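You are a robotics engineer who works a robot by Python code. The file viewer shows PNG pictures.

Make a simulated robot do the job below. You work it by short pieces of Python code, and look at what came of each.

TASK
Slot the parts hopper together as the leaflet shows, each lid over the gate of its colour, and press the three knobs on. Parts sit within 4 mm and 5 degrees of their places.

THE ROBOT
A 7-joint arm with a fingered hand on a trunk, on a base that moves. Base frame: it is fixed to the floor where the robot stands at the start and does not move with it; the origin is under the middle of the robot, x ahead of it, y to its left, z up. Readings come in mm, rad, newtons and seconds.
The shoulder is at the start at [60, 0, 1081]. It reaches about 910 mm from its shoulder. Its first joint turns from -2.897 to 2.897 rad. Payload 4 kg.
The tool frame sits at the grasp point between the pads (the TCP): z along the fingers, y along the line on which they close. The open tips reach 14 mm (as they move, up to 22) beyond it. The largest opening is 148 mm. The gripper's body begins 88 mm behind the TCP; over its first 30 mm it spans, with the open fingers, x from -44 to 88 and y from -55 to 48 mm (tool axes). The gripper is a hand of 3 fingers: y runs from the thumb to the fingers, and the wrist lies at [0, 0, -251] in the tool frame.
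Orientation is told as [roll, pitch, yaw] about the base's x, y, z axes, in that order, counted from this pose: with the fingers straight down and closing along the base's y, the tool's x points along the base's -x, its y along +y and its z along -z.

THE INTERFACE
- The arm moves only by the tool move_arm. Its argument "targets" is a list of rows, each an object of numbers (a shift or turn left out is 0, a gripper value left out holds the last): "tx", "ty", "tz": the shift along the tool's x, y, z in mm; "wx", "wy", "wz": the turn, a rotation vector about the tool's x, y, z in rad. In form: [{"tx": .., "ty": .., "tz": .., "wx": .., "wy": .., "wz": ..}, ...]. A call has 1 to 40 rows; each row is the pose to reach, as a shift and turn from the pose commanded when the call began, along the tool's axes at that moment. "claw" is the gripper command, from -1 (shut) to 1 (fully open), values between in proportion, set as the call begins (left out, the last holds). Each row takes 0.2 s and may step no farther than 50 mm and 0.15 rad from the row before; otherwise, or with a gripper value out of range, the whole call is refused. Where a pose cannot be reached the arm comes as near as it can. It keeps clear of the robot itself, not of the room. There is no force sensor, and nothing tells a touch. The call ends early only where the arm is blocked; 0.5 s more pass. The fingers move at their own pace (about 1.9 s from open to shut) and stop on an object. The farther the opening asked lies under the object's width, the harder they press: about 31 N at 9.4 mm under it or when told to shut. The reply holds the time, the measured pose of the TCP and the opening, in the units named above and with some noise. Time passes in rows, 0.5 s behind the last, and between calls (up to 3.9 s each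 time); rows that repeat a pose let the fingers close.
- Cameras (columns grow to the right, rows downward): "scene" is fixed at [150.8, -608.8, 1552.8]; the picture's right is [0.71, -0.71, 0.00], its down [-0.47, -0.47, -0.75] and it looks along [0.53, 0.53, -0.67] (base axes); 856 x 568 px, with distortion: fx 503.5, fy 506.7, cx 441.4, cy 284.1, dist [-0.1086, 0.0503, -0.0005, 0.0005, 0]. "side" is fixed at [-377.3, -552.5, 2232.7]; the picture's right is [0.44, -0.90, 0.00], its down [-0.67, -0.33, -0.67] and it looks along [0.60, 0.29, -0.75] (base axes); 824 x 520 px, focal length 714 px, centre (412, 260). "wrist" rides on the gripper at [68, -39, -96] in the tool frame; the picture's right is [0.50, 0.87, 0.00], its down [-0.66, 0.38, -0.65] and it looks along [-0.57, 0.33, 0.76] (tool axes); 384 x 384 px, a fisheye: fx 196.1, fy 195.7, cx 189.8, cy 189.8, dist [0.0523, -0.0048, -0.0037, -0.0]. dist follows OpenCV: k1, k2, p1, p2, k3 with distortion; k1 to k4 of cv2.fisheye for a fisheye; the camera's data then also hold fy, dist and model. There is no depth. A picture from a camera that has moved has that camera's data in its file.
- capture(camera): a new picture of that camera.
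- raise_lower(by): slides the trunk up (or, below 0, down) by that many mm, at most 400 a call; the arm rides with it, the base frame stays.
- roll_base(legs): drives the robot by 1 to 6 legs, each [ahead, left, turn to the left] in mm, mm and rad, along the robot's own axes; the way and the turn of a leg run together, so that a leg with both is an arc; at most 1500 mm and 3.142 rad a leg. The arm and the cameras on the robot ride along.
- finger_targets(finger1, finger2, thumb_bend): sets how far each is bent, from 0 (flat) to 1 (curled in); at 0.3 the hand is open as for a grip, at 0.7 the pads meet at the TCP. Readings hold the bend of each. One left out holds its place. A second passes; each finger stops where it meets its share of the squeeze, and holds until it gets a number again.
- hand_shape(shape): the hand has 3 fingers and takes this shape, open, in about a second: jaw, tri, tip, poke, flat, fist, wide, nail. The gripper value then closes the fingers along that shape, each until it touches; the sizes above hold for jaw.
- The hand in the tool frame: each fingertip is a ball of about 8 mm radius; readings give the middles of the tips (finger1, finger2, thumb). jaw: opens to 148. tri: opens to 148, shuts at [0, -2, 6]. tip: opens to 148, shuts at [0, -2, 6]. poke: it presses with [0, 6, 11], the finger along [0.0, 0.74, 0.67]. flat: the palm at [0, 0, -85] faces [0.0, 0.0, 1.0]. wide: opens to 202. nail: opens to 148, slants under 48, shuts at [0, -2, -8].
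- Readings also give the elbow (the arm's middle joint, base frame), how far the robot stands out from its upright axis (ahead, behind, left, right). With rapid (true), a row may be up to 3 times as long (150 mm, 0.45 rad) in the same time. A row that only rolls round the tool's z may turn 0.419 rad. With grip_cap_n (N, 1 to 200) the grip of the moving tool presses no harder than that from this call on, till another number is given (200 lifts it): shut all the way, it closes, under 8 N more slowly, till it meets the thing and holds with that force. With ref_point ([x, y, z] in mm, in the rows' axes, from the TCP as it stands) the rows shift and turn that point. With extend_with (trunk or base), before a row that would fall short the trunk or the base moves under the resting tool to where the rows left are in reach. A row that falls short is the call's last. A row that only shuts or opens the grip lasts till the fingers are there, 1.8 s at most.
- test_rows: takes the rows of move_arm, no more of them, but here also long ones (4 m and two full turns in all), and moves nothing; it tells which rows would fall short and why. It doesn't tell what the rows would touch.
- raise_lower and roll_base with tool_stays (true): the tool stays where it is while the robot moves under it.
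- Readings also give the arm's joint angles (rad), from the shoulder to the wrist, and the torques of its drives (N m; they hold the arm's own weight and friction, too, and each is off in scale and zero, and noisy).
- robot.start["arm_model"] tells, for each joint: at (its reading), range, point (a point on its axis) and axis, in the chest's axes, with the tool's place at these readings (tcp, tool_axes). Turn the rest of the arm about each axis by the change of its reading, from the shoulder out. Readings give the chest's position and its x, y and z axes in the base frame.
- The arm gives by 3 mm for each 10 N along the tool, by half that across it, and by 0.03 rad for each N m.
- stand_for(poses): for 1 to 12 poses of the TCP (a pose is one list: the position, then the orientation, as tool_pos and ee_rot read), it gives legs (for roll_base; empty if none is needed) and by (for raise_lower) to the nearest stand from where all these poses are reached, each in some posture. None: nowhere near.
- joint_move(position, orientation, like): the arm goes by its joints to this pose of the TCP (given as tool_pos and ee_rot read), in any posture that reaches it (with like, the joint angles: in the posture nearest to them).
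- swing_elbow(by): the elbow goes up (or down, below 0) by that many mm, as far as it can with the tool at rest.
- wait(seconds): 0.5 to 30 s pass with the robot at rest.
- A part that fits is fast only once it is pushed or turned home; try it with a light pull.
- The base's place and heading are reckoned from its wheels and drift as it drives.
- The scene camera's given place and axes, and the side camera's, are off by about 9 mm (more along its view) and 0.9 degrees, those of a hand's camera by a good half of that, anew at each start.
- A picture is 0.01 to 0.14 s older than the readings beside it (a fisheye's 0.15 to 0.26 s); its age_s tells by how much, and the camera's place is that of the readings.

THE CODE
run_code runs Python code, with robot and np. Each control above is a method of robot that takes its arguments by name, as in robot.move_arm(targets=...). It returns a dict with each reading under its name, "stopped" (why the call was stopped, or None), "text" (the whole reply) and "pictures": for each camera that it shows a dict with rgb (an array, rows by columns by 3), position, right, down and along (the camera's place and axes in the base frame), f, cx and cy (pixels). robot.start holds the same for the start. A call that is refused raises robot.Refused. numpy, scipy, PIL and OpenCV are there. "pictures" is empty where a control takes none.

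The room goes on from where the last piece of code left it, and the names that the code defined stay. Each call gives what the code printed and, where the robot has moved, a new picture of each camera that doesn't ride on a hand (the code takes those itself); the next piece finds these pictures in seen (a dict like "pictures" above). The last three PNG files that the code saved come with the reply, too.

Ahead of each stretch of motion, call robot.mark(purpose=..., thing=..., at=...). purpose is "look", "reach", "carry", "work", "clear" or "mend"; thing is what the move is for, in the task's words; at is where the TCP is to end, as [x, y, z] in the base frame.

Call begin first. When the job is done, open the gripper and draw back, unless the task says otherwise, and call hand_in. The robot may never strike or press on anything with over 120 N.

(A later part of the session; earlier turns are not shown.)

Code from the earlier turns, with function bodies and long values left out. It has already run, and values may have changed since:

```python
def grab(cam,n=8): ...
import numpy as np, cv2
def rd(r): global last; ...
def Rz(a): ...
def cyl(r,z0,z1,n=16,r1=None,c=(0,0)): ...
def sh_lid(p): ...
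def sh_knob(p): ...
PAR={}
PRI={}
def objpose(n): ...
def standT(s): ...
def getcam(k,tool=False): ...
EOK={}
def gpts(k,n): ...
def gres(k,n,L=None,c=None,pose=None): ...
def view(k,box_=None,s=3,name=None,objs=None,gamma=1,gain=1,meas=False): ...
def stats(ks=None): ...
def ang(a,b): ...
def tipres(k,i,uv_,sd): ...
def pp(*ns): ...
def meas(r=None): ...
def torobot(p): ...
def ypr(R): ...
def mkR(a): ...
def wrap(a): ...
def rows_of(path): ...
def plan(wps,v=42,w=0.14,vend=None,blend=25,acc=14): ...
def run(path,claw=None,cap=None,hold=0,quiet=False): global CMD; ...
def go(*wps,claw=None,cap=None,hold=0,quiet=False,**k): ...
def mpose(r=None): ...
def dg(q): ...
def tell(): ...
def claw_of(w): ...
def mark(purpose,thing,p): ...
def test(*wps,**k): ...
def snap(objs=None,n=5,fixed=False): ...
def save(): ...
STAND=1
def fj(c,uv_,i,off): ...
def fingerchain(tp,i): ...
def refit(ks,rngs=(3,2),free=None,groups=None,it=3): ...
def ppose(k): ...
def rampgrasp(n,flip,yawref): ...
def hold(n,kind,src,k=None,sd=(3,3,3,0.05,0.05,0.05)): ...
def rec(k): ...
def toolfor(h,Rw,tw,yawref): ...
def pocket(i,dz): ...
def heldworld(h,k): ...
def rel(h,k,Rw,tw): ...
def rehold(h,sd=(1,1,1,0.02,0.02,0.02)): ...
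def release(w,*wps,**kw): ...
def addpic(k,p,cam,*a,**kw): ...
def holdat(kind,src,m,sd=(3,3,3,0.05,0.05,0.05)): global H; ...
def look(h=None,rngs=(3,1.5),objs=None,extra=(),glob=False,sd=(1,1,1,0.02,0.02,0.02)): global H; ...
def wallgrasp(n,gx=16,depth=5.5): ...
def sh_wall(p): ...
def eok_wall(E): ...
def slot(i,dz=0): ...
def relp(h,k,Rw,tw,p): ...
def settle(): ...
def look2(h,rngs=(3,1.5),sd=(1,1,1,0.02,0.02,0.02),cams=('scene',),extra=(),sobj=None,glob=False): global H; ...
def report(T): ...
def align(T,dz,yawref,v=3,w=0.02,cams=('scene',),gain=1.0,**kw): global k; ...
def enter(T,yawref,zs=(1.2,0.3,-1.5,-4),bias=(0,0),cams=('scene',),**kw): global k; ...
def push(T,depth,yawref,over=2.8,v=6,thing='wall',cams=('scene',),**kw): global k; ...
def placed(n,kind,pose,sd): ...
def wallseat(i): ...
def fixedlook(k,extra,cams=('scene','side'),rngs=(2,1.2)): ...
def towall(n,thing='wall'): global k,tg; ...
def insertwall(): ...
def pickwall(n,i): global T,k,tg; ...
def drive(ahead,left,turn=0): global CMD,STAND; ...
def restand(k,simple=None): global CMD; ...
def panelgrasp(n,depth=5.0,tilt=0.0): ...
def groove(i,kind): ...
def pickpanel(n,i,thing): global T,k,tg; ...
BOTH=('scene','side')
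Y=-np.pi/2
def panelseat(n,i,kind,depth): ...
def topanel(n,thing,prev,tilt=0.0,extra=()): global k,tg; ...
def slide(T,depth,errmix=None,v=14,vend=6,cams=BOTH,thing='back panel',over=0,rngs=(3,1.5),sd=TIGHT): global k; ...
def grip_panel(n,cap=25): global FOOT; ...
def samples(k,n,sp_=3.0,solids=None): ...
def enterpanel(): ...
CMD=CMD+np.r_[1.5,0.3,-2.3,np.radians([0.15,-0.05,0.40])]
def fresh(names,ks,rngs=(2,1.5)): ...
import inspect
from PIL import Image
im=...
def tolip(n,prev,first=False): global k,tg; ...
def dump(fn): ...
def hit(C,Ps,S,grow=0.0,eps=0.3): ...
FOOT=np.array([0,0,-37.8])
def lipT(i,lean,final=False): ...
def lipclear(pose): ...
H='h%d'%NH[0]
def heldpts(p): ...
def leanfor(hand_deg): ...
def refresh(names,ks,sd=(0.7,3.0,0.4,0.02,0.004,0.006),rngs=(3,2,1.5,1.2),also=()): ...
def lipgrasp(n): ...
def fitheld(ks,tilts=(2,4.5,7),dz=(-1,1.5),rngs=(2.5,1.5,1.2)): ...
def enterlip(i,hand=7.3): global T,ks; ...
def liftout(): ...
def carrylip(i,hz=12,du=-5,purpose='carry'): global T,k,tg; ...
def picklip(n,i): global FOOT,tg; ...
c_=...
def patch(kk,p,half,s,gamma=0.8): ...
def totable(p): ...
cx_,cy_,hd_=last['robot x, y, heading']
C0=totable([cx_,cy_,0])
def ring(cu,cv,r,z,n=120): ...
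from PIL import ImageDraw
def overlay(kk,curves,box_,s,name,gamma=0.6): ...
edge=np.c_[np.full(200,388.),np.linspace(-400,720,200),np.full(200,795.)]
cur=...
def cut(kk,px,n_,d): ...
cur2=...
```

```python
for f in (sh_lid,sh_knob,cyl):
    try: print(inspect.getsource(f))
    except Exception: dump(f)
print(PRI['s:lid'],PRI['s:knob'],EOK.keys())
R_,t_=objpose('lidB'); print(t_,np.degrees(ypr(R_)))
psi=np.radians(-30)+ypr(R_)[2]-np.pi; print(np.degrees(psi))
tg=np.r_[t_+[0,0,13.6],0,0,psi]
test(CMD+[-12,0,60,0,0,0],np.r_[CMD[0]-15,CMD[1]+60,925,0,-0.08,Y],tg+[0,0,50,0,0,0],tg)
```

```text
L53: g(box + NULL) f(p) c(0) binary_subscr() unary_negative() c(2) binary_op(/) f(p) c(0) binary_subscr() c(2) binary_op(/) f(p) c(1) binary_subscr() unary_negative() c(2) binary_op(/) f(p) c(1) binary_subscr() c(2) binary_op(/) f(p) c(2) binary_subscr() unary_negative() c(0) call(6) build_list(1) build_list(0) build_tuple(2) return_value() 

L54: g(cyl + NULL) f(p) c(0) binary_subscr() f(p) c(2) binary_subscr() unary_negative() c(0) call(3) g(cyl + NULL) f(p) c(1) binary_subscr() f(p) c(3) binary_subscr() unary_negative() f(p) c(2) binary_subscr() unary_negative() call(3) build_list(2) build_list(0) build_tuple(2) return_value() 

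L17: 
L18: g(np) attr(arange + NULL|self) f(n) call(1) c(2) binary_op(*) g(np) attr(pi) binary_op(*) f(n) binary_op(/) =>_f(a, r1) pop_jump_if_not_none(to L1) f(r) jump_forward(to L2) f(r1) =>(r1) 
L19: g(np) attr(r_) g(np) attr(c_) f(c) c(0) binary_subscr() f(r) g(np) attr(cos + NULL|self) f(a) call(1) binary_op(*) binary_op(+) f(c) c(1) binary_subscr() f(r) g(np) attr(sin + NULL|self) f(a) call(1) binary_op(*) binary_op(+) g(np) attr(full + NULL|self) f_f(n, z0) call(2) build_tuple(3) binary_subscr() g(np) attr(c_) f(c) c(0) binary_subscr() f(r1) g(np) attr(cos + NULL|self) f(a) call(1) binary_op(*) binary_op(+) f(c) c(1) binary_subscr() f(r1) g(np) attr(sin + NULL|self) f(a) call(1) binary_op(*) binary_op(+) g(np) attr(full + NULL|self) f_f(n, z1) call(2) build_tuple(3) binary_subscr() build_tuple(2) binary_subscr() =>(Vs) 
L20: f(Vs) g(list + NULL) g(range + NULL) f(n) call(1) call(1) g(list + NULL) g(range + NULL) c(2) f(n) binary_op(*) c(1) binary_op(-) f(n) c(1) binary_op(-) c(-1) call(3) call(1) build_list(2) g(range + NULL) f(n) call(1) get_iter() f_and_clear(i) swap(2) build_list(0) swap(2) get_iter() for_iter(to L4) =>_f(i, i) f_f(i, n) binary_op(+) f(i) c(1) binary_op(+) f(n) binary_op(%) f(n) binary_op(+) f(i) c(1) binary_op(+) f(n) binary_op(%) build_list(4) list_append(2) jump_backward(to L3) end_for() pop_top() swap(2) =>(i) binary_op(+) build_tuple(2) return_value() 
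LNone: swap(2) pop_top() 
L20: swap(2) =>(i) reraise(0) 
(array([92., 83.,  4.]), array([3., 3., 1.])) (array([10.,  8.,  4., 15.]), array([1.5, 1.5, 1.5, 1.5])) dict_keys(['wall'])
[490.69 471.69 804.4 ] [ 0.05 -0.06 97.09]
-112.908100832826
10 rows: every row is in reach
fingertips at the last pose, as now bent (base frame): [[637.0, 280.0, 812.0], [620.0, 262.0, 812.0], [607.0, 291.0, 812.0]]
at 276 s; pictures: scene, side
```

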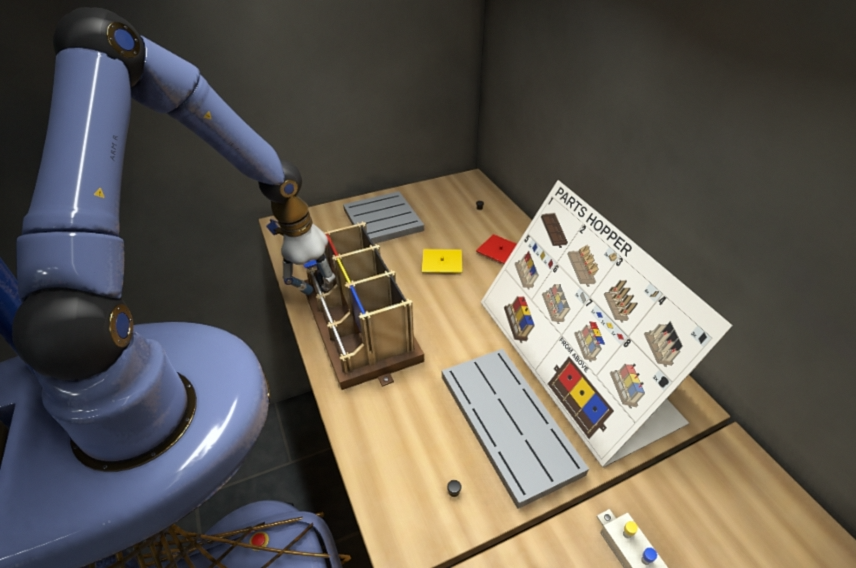

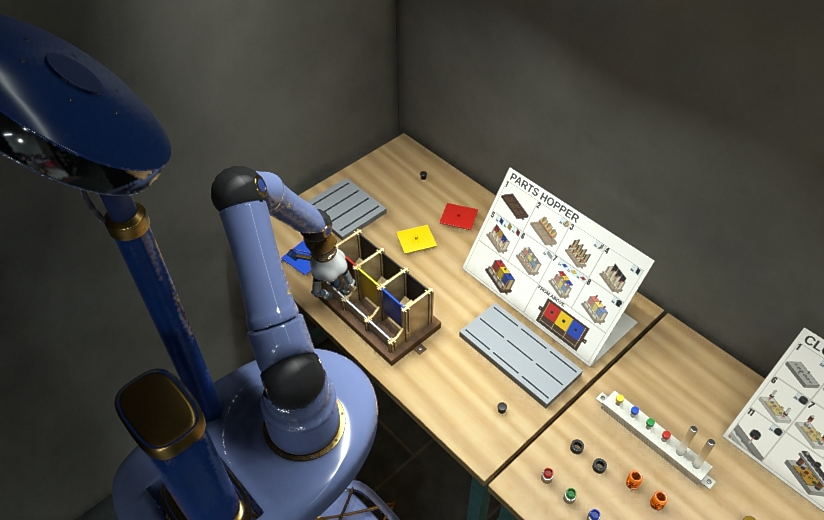

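```python
liftout()
mark('reach','blue lid',tg)
go(np.r_[443,335,922,0,-0.11,Y],np.r_[448,418,908,0,-0.05,(Y+psi)/2],tg+[0,0,45,0,0,0],tg+[0,0,17,0,0,0],claw=claw_of(22),blend=[15,25,14],vend=5,hold=2)
k=look(extra=['lidB']); print('at',dg(ppose(k)),'err',dg(ppose(k)-CMD)); stats([k]); pp('o:lidB')
view(k,None,3,'w.png')
view(k,(160,115,225,190),14,'w2.png',objs=[],gamma=0.7)
```

```text
t 276.8 pose [450.79 295.28 917.96   0.23  -7.34 -90.46] err [ 0.02  1.29  0.55 -0.03 -0.17 -0.09] w 16.5
   tips [[12.1, 6.3, 6.0], [-12.3, 6.2, 5.5], [-0.1, -22.5, 5.9]] q [-1.398, 0.646, -0.66, 2.04, 0.574, 0.546, 0.367] tq [0.23, -12.5, -3.18, -3.99, -0.09, -0.08, 0.03] cz 1150.1
t 278.8 pose [ 490.99  470.74  833.95   -0.11   -0.27 -113.13] err [ 0.3  -0.95 -1.05 -0.11 -0.27 -0.22] w 23.1
   tips [[17.2, 8.8, 5.4], [-15.9, 11.0, 5.7], [0.2, -18.9, 5.2]] q [-1.29, 1.227, -0.648, 1.136, 0.735, 1.0, 0.983] tq [-0.09, -19.62, -3.86, -4.06, 0.06, -0.1, -0.05] cz 1150.1
picture W105
at [ 491.4   471.37  832.83   -0.23   -0.13 -112.92] err [ 0.71 -0.33 -2.17 -0.23 -0.13 -0.01]
W105 base:106/106/0.19 rackW:100/100/0.07 lidB:135/136/0.24 lidY:27/27/0.11 lidR:29/29/0.10 A2:6/6/0.39 A3:153/154/0.41 L2:4/4/0.56
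o:lidB [490.76 471.57   8.92  -0.05   0.05  97.14]
at 279 s; pictures: scene, side, w.png, w2.png
```

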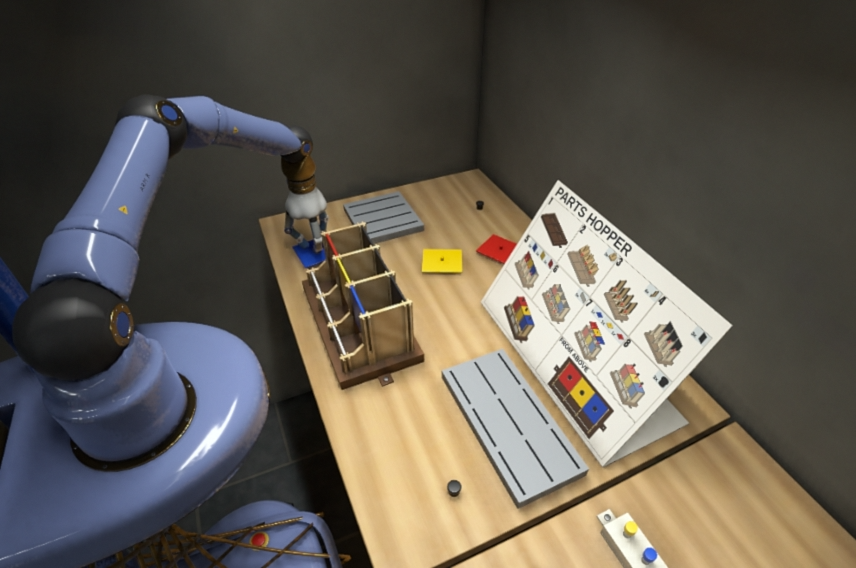

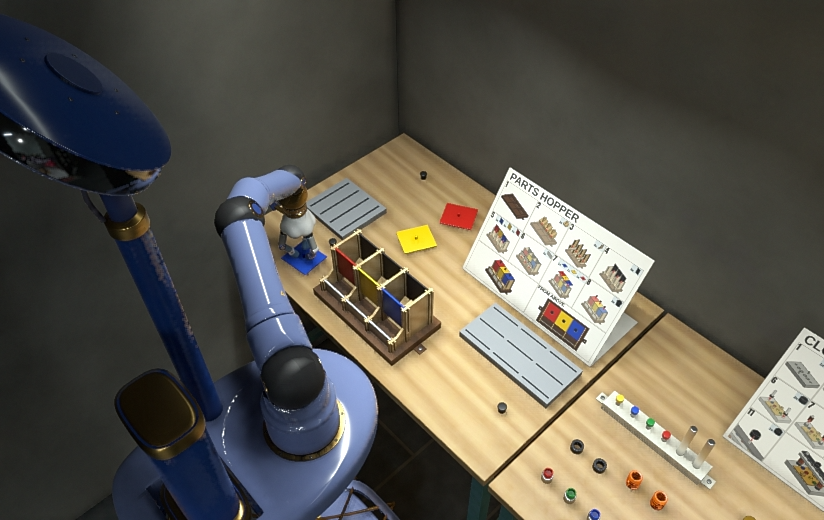

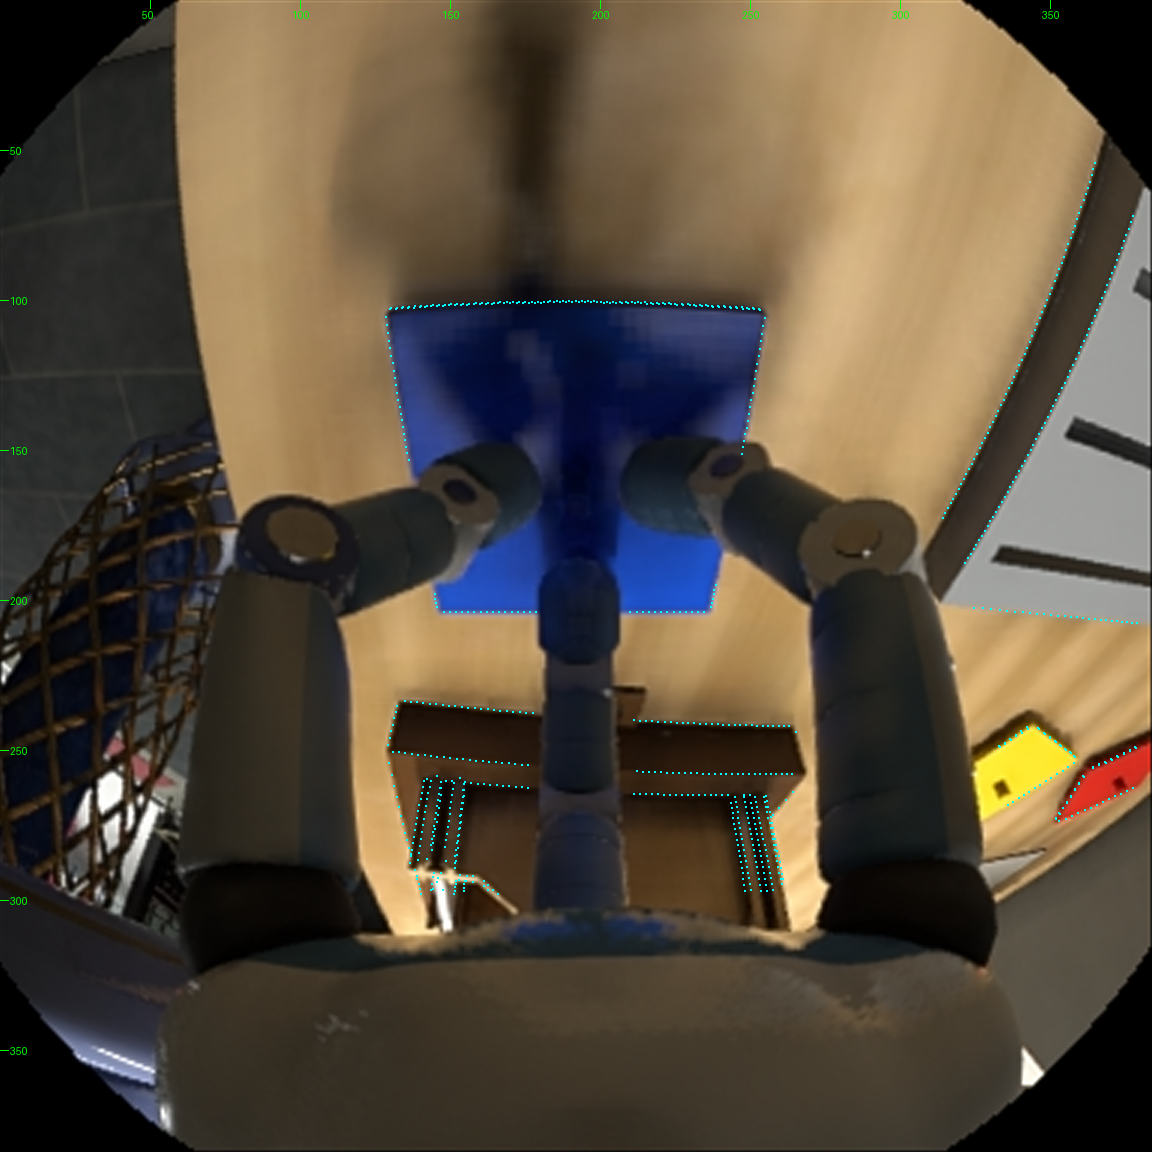

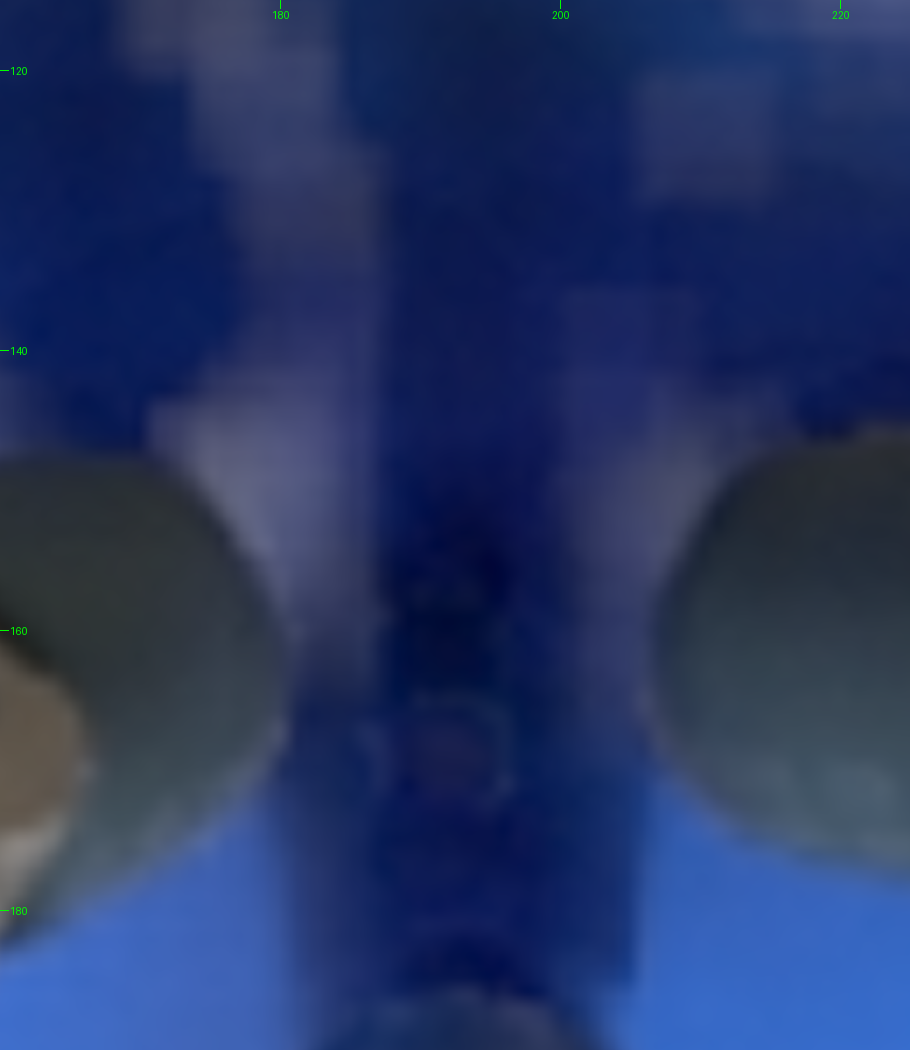

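```python
im=np.asarray(grab('wrist',24),float); c_=getcam(k); R_,t_=objpose('lidB')
def enh(im,box_,s,curves=(),cam=None):
    x0,y0,x1,y1=box_; a=im[y0:y1,x0:x1]; lo=np.percentile(a,1,axis=(0,1)); hi=np.percentile(a,85,axis=(0,1)); a=np.clip((a-lo)/(hi-lo),0,1)**0.8*255
    I=Image.fromarray(a.astype(np.uint8)).resize(((x1-x0)*s,(y1-y0)*s),Image.BICUBIC); d=ImageDraw.Draw(I)
    for P,col in curves:
        for x,y in (cam.proj(P)+0.5-[x0,y0])*s: d.ellipse([x-1,y-1,x+1,y+1],fill=col)
    return np.array(I)
cur=[(ring(t_[0],t_[1],3.5,t_[2],24),(255,0,0)),(ring(t_[0],t_[1],3.5,t_[2]+10,24),(0,255,0))]
Image.fromarray(np.hstack([enh(im,(180,146,205,182),22),enh(im,(180,146,205,182),22,cur,c_)])).save('a.png')
print(c_.proj(np.array([t_+[0,0,h] for h in (0,6,8,10,12)])).round(1))
cy=objpose('lidY')[1]; cur=[(ring(cy[0],cy[1],3.5,cy[2],16),(255,0,0)),(ring(cy[0],cy[1],3.5,cy[2]+10,16),(0,255,0))]
Image.fromarray(np.hstack([enh(im,(322,250,346,276),22),enh(im,(322,250,346,276),22,cur,c_)])).save('b.png')
cur=[(ring(t_[0],t_[1],3.5,t_[2],16),(255,0,0)),(ring(t_[0],t_[1],3.5,t_[2]+10,16),(0,255,0))]
ims=[]
for kk in ('W11','W47','W22'):
    c2=getcam(kk); u_,v_=c2.proj((t_+[0,0,5])[None])[0].round().astype(int); ims.append(enh(np.asarray(c2.img,float),(u_-9,v_-9,u_+9,v_+9),20,cur,c2))
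Image.fromarray(np.hstack(ims)).save('c.png')
```

```text
Traceback (most recent call last):
  File "code124", line 1, in <module>
    im=np.asarray(grab('wrist',24),float); c_=getcam(k); R_,t_=objpose('lidB')
TypeError: float() argument must be a string or a real number, not 'dict'
at 279 s; pictures: none, as the robot has not moved
```

```python
im=np.asarray(grab('wrist',24)['rgb'],float); c_=getcam(k); R_,t_=objpose('lidB')
def enh(im,box_,s,curves=(),cam=None):
    x0,y0,x1,y1=box_; a=im[y0:y1,x0:x1]; lo=np.percentile(a,1,axis=(0,1)); hi=np.percentile(a,85,axis=(0,1)); a=np.clip((a-lo)/(hi-lo),0,1)**0.8*255
    I=Image.fromarray(a.astype(np.uint8)).resize(((x1-x0)*s,(y1-y0)*s),Image.BICUBIC); d=ImageDraw.Draw(I)
    for P,col in curves:
        for x,y in (cam.proj(P)+0.5-[x0,y0])*s: d.ellipse([x-1.5,y-1.5,x+1.5,y+1.5],fill=col)
    return np.array(I)
cur=[(ring(t_[0],t_[1],3.5,t_[2],24),(255,0,0)),(ring(t_[0],t_[1],3.5,t_[2]+10,24),(0,255,0))]
Image.fromarray(np.hstack([enh(im,(180,146,205,182),22),enh(im,(180,146,205,182),22,cur,c_)])).save('a.png')
print(c_.proj(np.array([t_+[0,0,h] for h in (0,6,8,10,12)])).round(1))
cy=objpose('lidY')[1]; cur=[(ring(cy[0],cy[1],3.5,cy[2],16),(255,0,0)),(ring(cy[0],cy[1],3.5,cy[2]+10,16),(0,255,0))]
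Image.fromarray(np.hstack([enh(im,(322,250,346,276),22),enh(im,(322,250,346,276),22,cur,c_)])).save('b.png')
cur=[(ring(t_[0],t_[1],3.5,t_[2],16),(255,0,0)),(ring(t_[0],t_[1],3.5,t_[2]+10,16),(0,255,0))]
ims=[]
for kk in ('W11','W47','W22'):
    c2=getcam(kk); u_,v_=c2.proj((t_+[0,0,5])[None])[0].round().astype(int); ims.append(enh(np.asarray(c2.img,float),(u_-9,v_-9,u_+9,v_+9),20,cur,c2))
Image.fromarray(np.hstack(ims)).save('c.png')
```

```text
[[191.6 160.9]
 [191.7 165.3]
 [191.7 166.8]
 [191.7 168.4]
 [191.7 170. ]]
at 279 s; pictures: a.png, b.png, c.png
```

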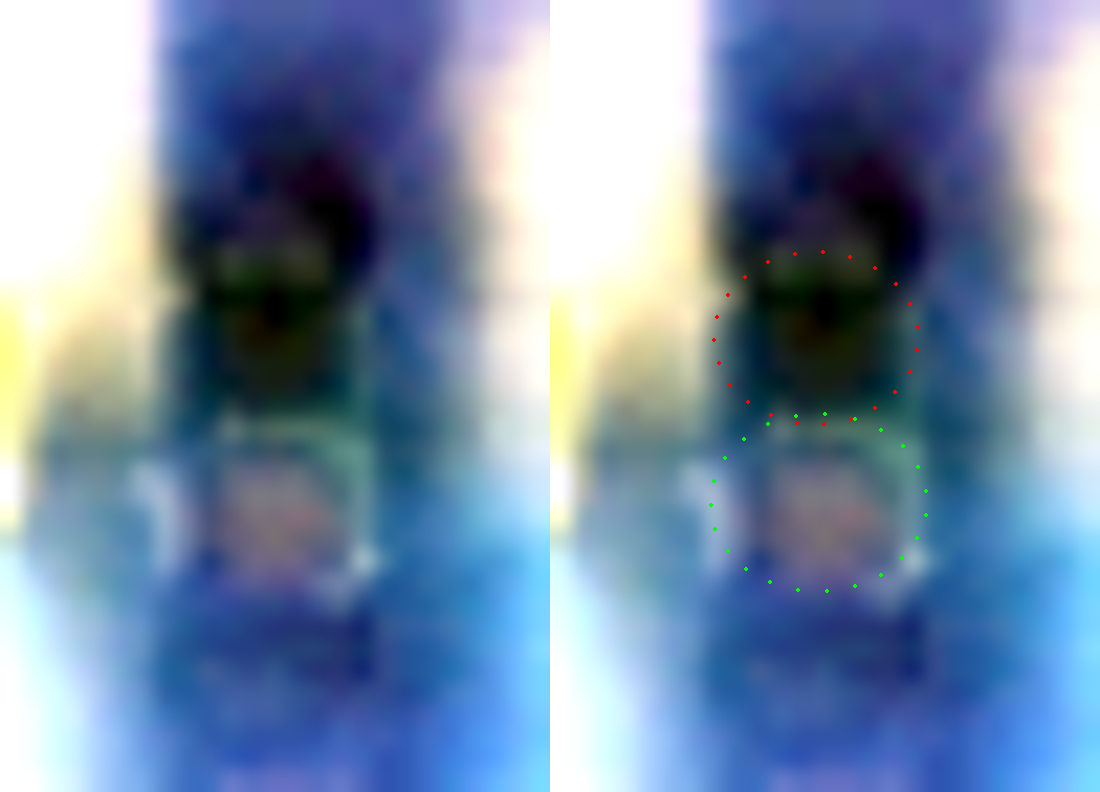

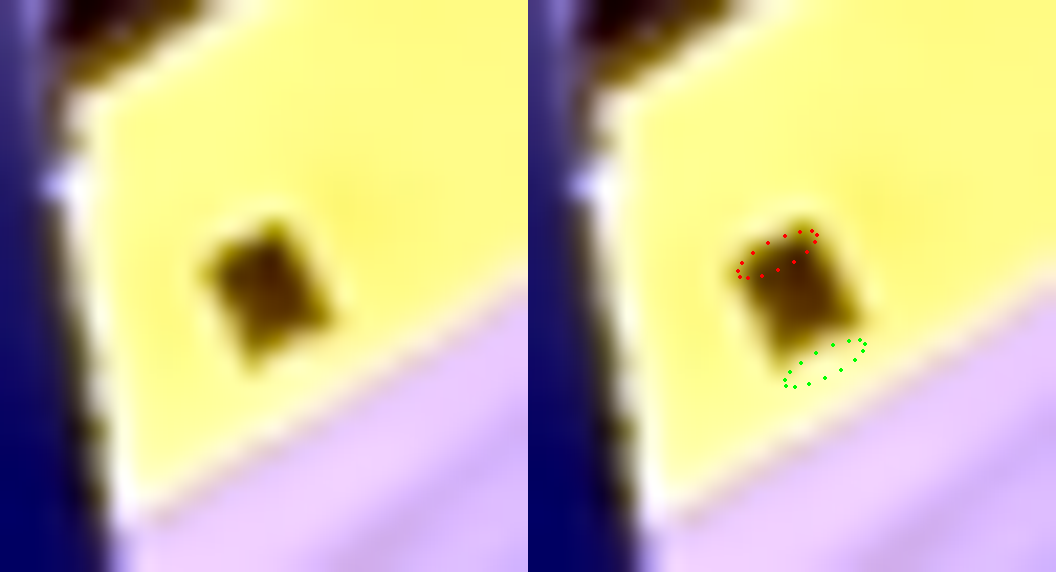

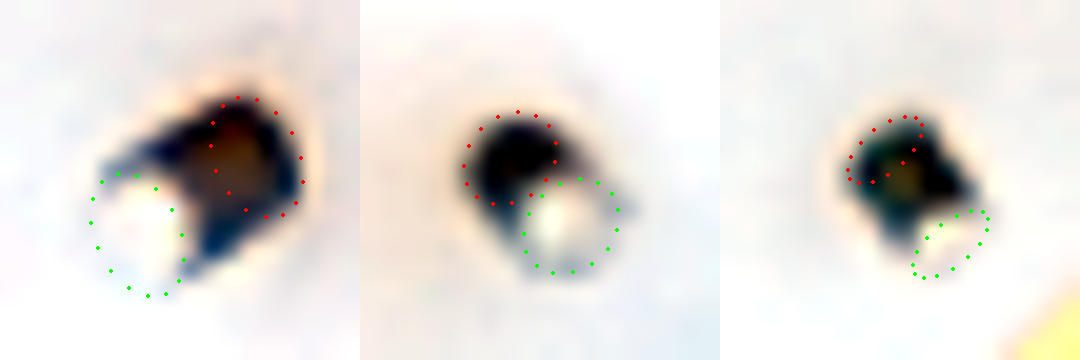

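```python
def griplid(n,thing,cap=10,dz=12.6):
    global tg,k,FOOT
    R_,t_=objpose(n); tg=np.r_[t_+[0,0,dz],0,0,CMD[5]]
    err=(ppose(k)-CMD)*[.6,.6,0,.5,.5,0]
    mark('reach',thing,tg); go(tg-err,v=8,vend=2,quiet=True)
    print('off by reading',dg(mpose()-tg),last['joint torques'])
    run([CMD.copy()],claw=-1,cap=cap)
    holdat('lid',n,tg+[0,0,1.0,0,0,0]); FOOT=np.array([0,0,-9.0])
PAR['s:lid'][2]=3.0; PRI['s:lid']=(PAR['s:lid'].copy(),np.array([0.4,0.4,1.0]))
griplid('lidB','blue lid')
mark('carry','blue lid',np.r_[541,124,958,0,0,0])
run([CMD+[0,0,4,0,0,0],CMD+[0,0,11,0,0,0],CMD+[0,0,18,0,0,0]],hold=1)
k=look2(H,(5,3,1.5),sd=(2,2,3,0.05,0.05,0.05),cams=BOTH); print(dg(PAR['o:'+H]),dg(ppose(k)),heldworld(H,k)[1]); stats([k,'S'+k[1:],'D'+k[1:]])
view(k,(90,60,300,260),5,'w.png',gamma=0.7)
```

```text
off by reading [-0.09  2.05  6.38  0.18 -0.02 -0.22] [0.05, -10.8, -1.2, -1.3, 0.1, -0.34, 0.04]
t 280.4 pose [ 490.6   471.77  819.75    0.03   -0.08 -113.25] err [ 0.27  0.01  2.58 -0.09 -0.14 -0.34] w 22.0
   tips [[9.8, 3.3, 0.7], [-10.0, 4.1, 1.1], [0.3, -9.0, 0.9]] q [-1.283, 1.253, -0.634, 1.122, 0.74, 0.981, 0.983] tq [-0.89, -15.62, -2.41, -2.61, 0.17, -0.06, 0.02] cz 1149.8
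t 281.5 pose [ 491.1   473.02  833.45    0.03   -0.08 -113.13] err [ 0.77  1.27 -1.72 -0.09 -0.14 -0.22] w 20.3
   tips [[10.1, 4.0, 1.4], [-9.5, 3.7, 2.5], [0.3, -9.0, 0.9]] q [-1.29, 1.223, -0.641, 1.134, 0.728, 0.998, 0.988] tq [0.67, -19.42, -4.29, -4.61, -0.09, 0.03, 0.03] cz 1149.8
picture W106
[   0.82    2.31  -15.72    1.67    0.55 -148.64] [ 490.64  472.58  833.48   -0.09   -0.19 -113.1 ] [492.5  470.89 817.77]
W106 base:96/97/0.17 rackW:107/107/0.07 lidY:30/30/0.34 lidR:29/29/0.23 A2:6/6/0.52 A3:139/148/0.25 L2:5/5/0.59 h91:135/142/0.22
S106 h91:28/28/0.33
D106 h91:38/38/0.32
at 282 s; pictures: scene, side, w.png
```

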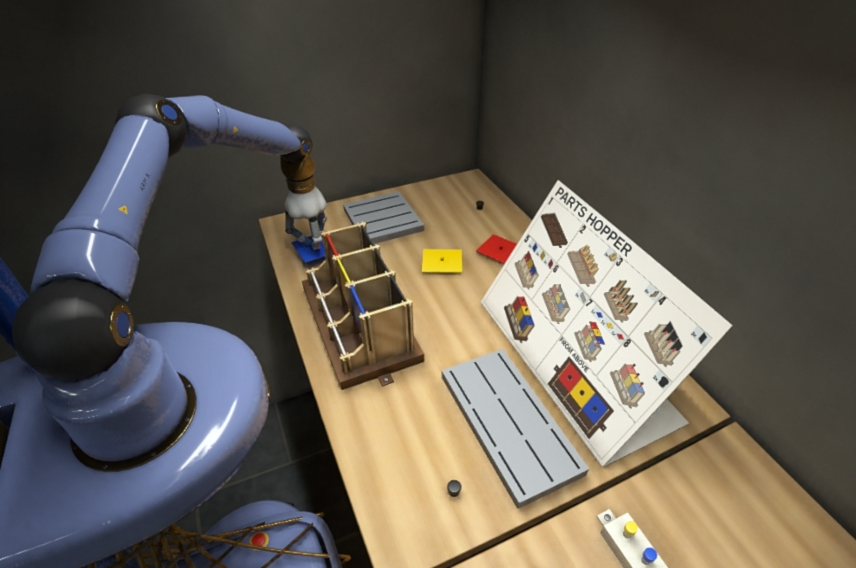

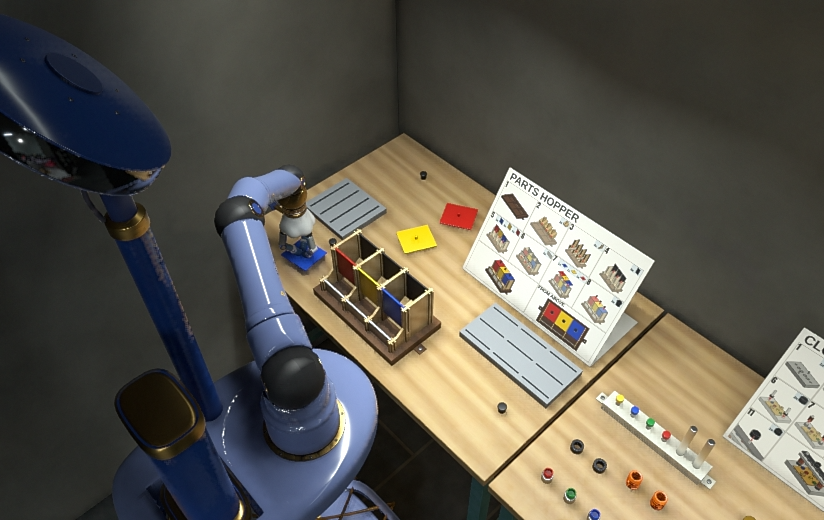

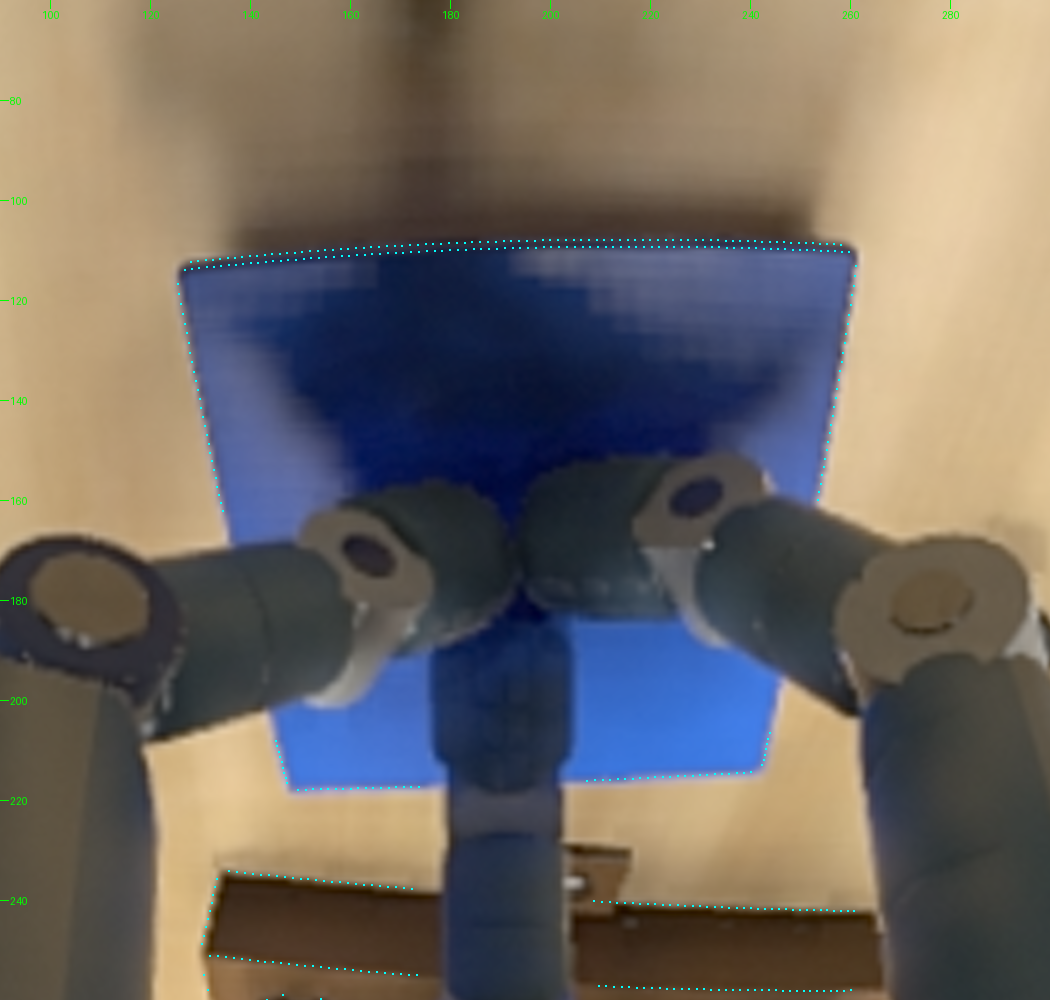

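```python
LIDH=9.0
def lidT(i):
    """lid origin (its top) when its plug's underside is level with the wall tops"""
    s=PAR['s:wall']; R0,t0=objpose('A%d'%i); R1,t1=objpose('A%d'%(i+1)); x=(s[12]+s[13])/2
    a=R0@[x,0,0]+t0; b=R1@[x,0,0]+t1; Rb,_=objpose('base')
    return Rb,(a+b)/2+Rb@[0,0,LIDH]
def lidaim(i,yaw=np.radians(-30)):
    R,t=lidT(i); g=toolfor(H,R,t,yaw)
    if abs(g[5]-yaw)>np.pi/2: R=R@Rz(np.pi)
    return R,t
YL=np.radians(-30)
T=lidaim(0); tg=toolfor(H,*T,YL); print(dg(tg))
mark('carry','blue lid',tg+[0,0,-5.5,0,0,0])
f=lambda s:CMD[3:]+(tg[3:]-CMD[3:])*s
wps=[np.r_[CMD[0],CMD[1]-3,905,f(0.12)],np.r_[CMD[0]+6,CMD[1]-35,995,f(0.38)],np.r_[tg[0]-3,tg[1]+25,998,f(0.97)],tg+[0,0,9,0,0,0]]
print(np.array(plan(wps,v=34,w=0.11,blend=[25,35,14],vend=4,acc=10))[:,[0,1,2,5]].round(1))
go(*wps,v=34,w=0.11,blend=[25,35,14],vend=4,acc=10,hold=2)
k=look2(H,(4,2,1.5),sd=(1.5,1.5,1.5,0.04,0.04,0.05),cams=BOTH); ks=[k,'S'+k[1:],'D'+k[1:]]; stats(ks); report(T)
view(k,None,3,'w.png',gamma=0.8)
view(ks[1],(320,230,440,370),7,'s.png',gamma=0.8)
```

```text
[537.84 122.36 966.14   1.71   0.51 -31.49]
[[490.3 471.3 844.7  -1.9]
 [490.3 470.5 863.6  -1.9]
 [490.4 468.9 891.8  -1.8]
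 [491.5 462.4 922.7  -1.7]
 [493.2 453.2 948.7  -1.6]
 [495.  443.5 974.2  -1.5]
 [497.9 424.6 991.2  -1.4]
 [502.1 393.6 995.4  -1.3]
 [506.4 360.9 995.8  -1.2]
 [510.8 328.2 996.1  -1.1]
 [515.1 295.5 996.5  -1. ]
 [519.5 262.9 996.8  -0.9]
 [523.8 230.2 997.1  -0.8]
 [528.2 197.5 997.5  -0.7]
 [532.5 165.  997.8  -0.6]
 [535.7 140.4 991.3  -0.6]
 [537.2 127.8 980.1  -0.6]
 [537.8 122.4 975.1  -0.5]]
t 285.6 pose [537.71 123.74 975.97   1.48   0.43 -31.61] err [-0.13  1.38  0.82 -0.24 -0.07 -0.12] w 20.4
   tips [[10.1, 4.0, 1.4], [-9.5, 3.7, 2.5], [0.3, -9.0, 0.9]] q [-0.759, 0.464, -0.524, 2.005, 0.372, 0.763, -1.021] tq [-0.27, -12.28, -2.01, -4.72, -0.1, -0.03, 0.01] cz 1149.9
picture W107
W107 base:128/129/0.18 rackW:34/34/0.16 rackP:110/110/0.17 lidY:10/10/0.13 lidR:23/23/0.22 k3:33/33/0.20 R1:34/34/0.15 A0:95/101/0.26 A1:98/106/0.23 A2:232/237/0.17 A3:167/169/0.32 B2:28/29/0.23 G0:20/21/0.29 G2:28/28/0.41 G1:72/72/0.22 L0:52/52/0.25 L1:44/44/0.17 L2:46/46/0.57 h92:123/142/0.23
S107 h92:64/66/0.27
D107 h92:49/49/0.30
foot vs place [ 0.53 -1.05  8.34 -0.34  0.21  1.47] err [-0.67  1.02 -0.57 -0.22 -0.04 -0.06] in hand [   0.88    2.38  -15.8     1.12    0.68 -147.1 ]
at 286 s; pictures: scene, side, w.png, s.png
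```

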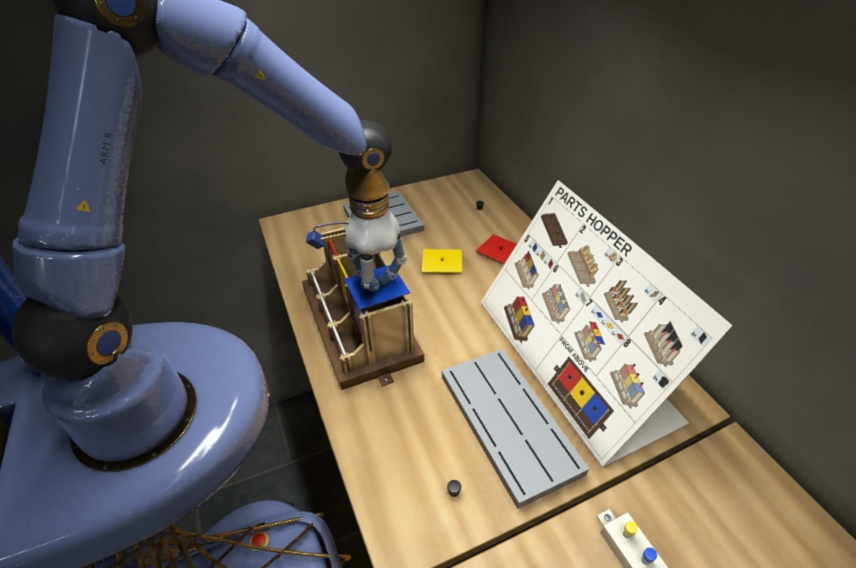

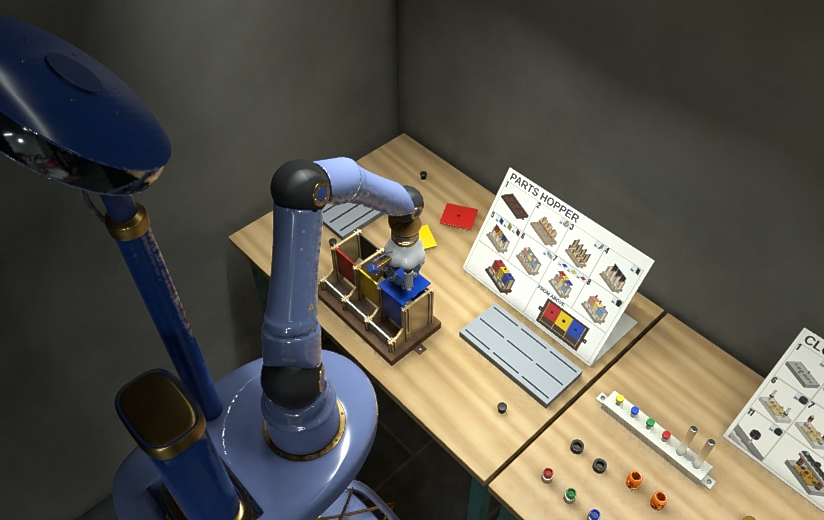

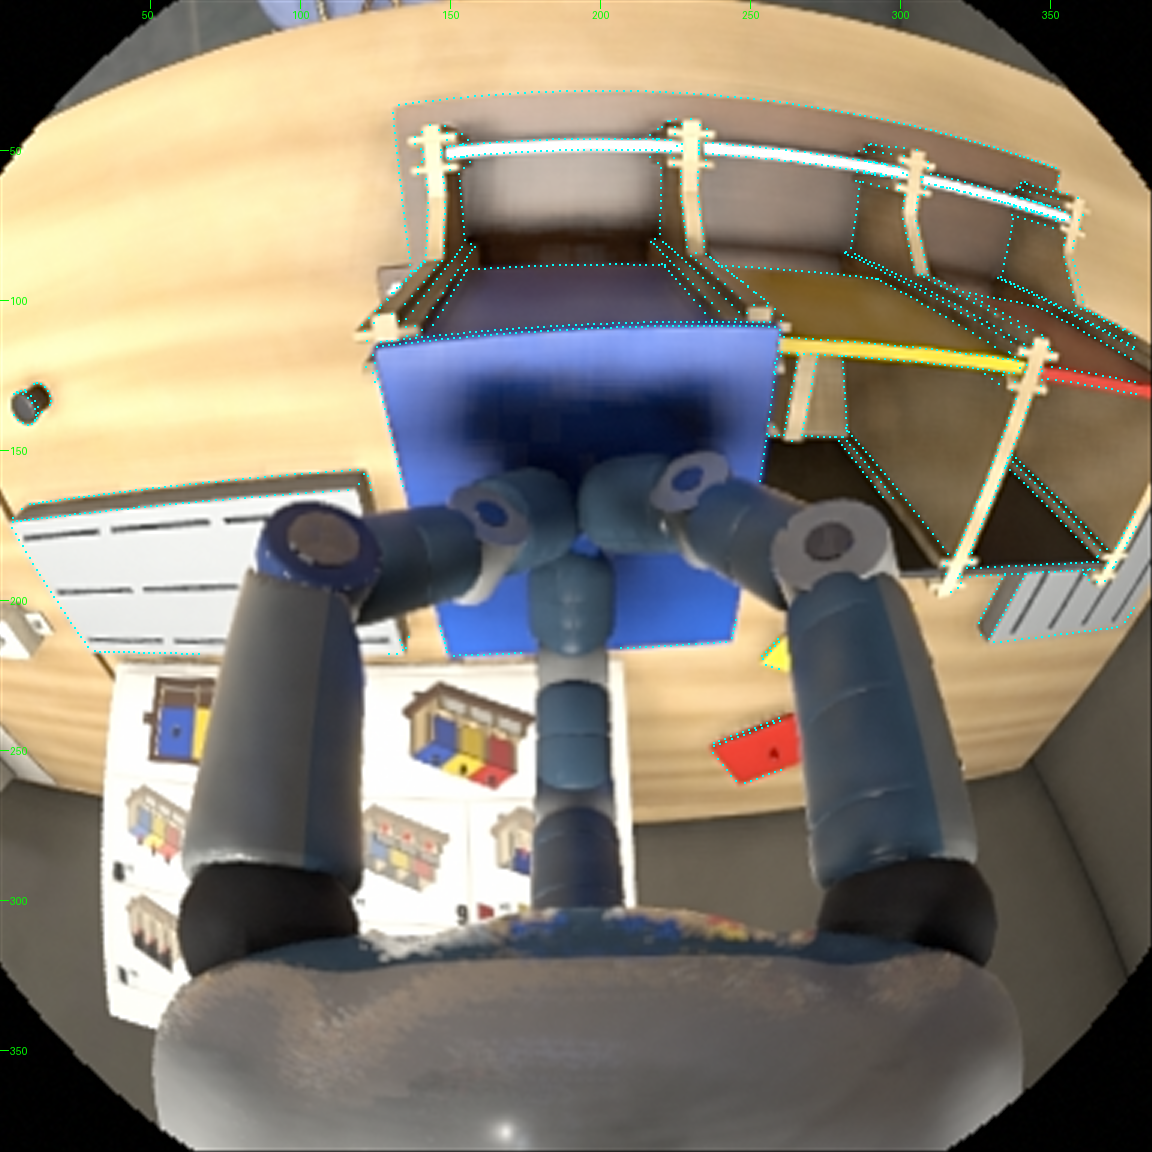

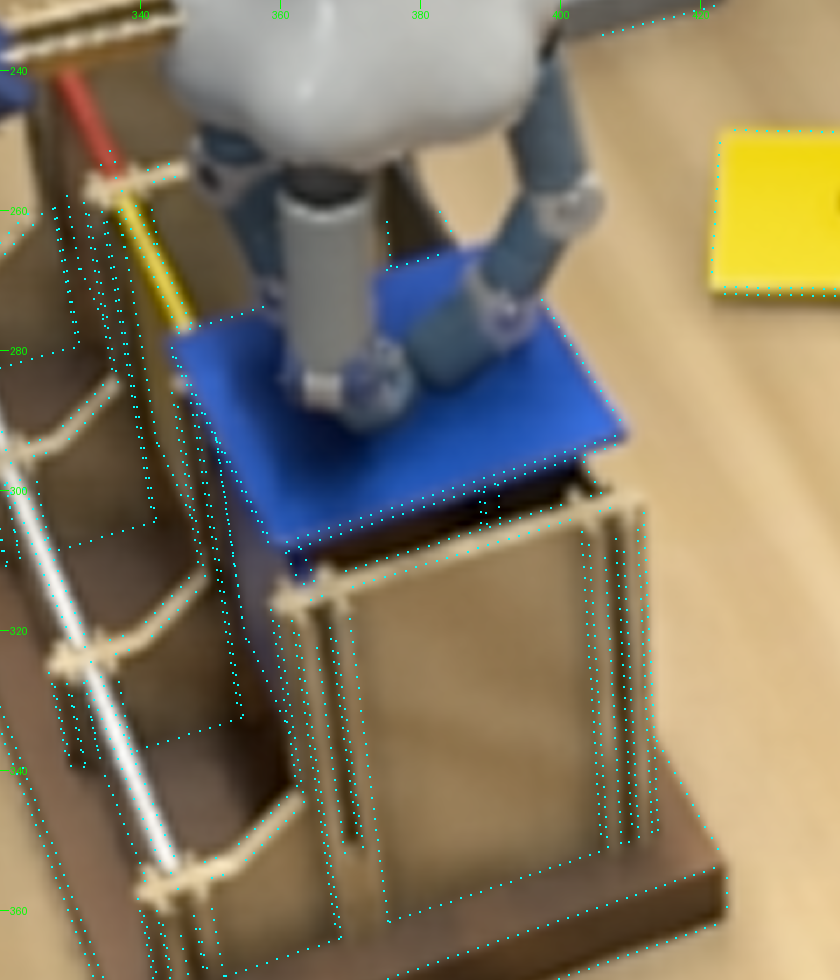

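```python
refresh(['A0','A1'],ks,sd=(0.5,1.5,0.3,0.01,0.003,0.005),rngs=(2,1.5,1.2),also=['o:'+H]); pp('o:A0','o:A1')
T=lidaim(0); report(T)
e=align(T,2.0,YL,cams=BOTH,v=5,w=0.03,rngs=(2.5,1.2))
if max(abs(e[0]),abs(e[1]))>1.5 or abs(e[5])>1.0: e=align(T,1.5,YL,cams=BOTH,rngs=(2,1.2))
e=enter(T,YL,zs=(1.0,-0.5,-2.5,-4.5),cams=BOTH,rngs=(2.5,1.2))
view(k,(100,60,300,240),5,'w.png',gamma=0.8)
view('S'+k[1:],(320,230,440,370),7,'s.png',gamma=0.8)
```

```text
o:A0 [  -0.43 -128.68  145.99   -0.11   -0.12   -0.1 ]
o:A1 [  0.47 -42.86 145.92  -0.14   0.04  -0.13]
foot vs place [ 0.62 -1.57  8.42 -0.41  0.18  1.48] err [-0.72  0.69 -0.49 -0.17 -0.05 -0.05] in hand [   0.88    2.39  -15.77    1.11    0.65 -147.1 ]
picture W108
foot vs place [ 0.1  -1.06  2.51 -0.01  0.06  0.19] err [-0.7   1.77 -0.09 -0.27 -0.06  0.06] in hand [   0.77    2.33  -15.66    1.      0.69 -147.03]
picture W109
tq [0.06, -12.09, -1.83, -4.51, 0.0, -0.06, 0.0]
foot vs place [-0.48  1.29 -3.76  0.15  0.06  0.14] err [-0.22  0.45  0.67 -0.26 -0.1   0.26] in hand [   0.74    2.35  -15.69    1.16    0.71 -147.09]
at 288 s; pictures: scene, side, w.png, s.png
```

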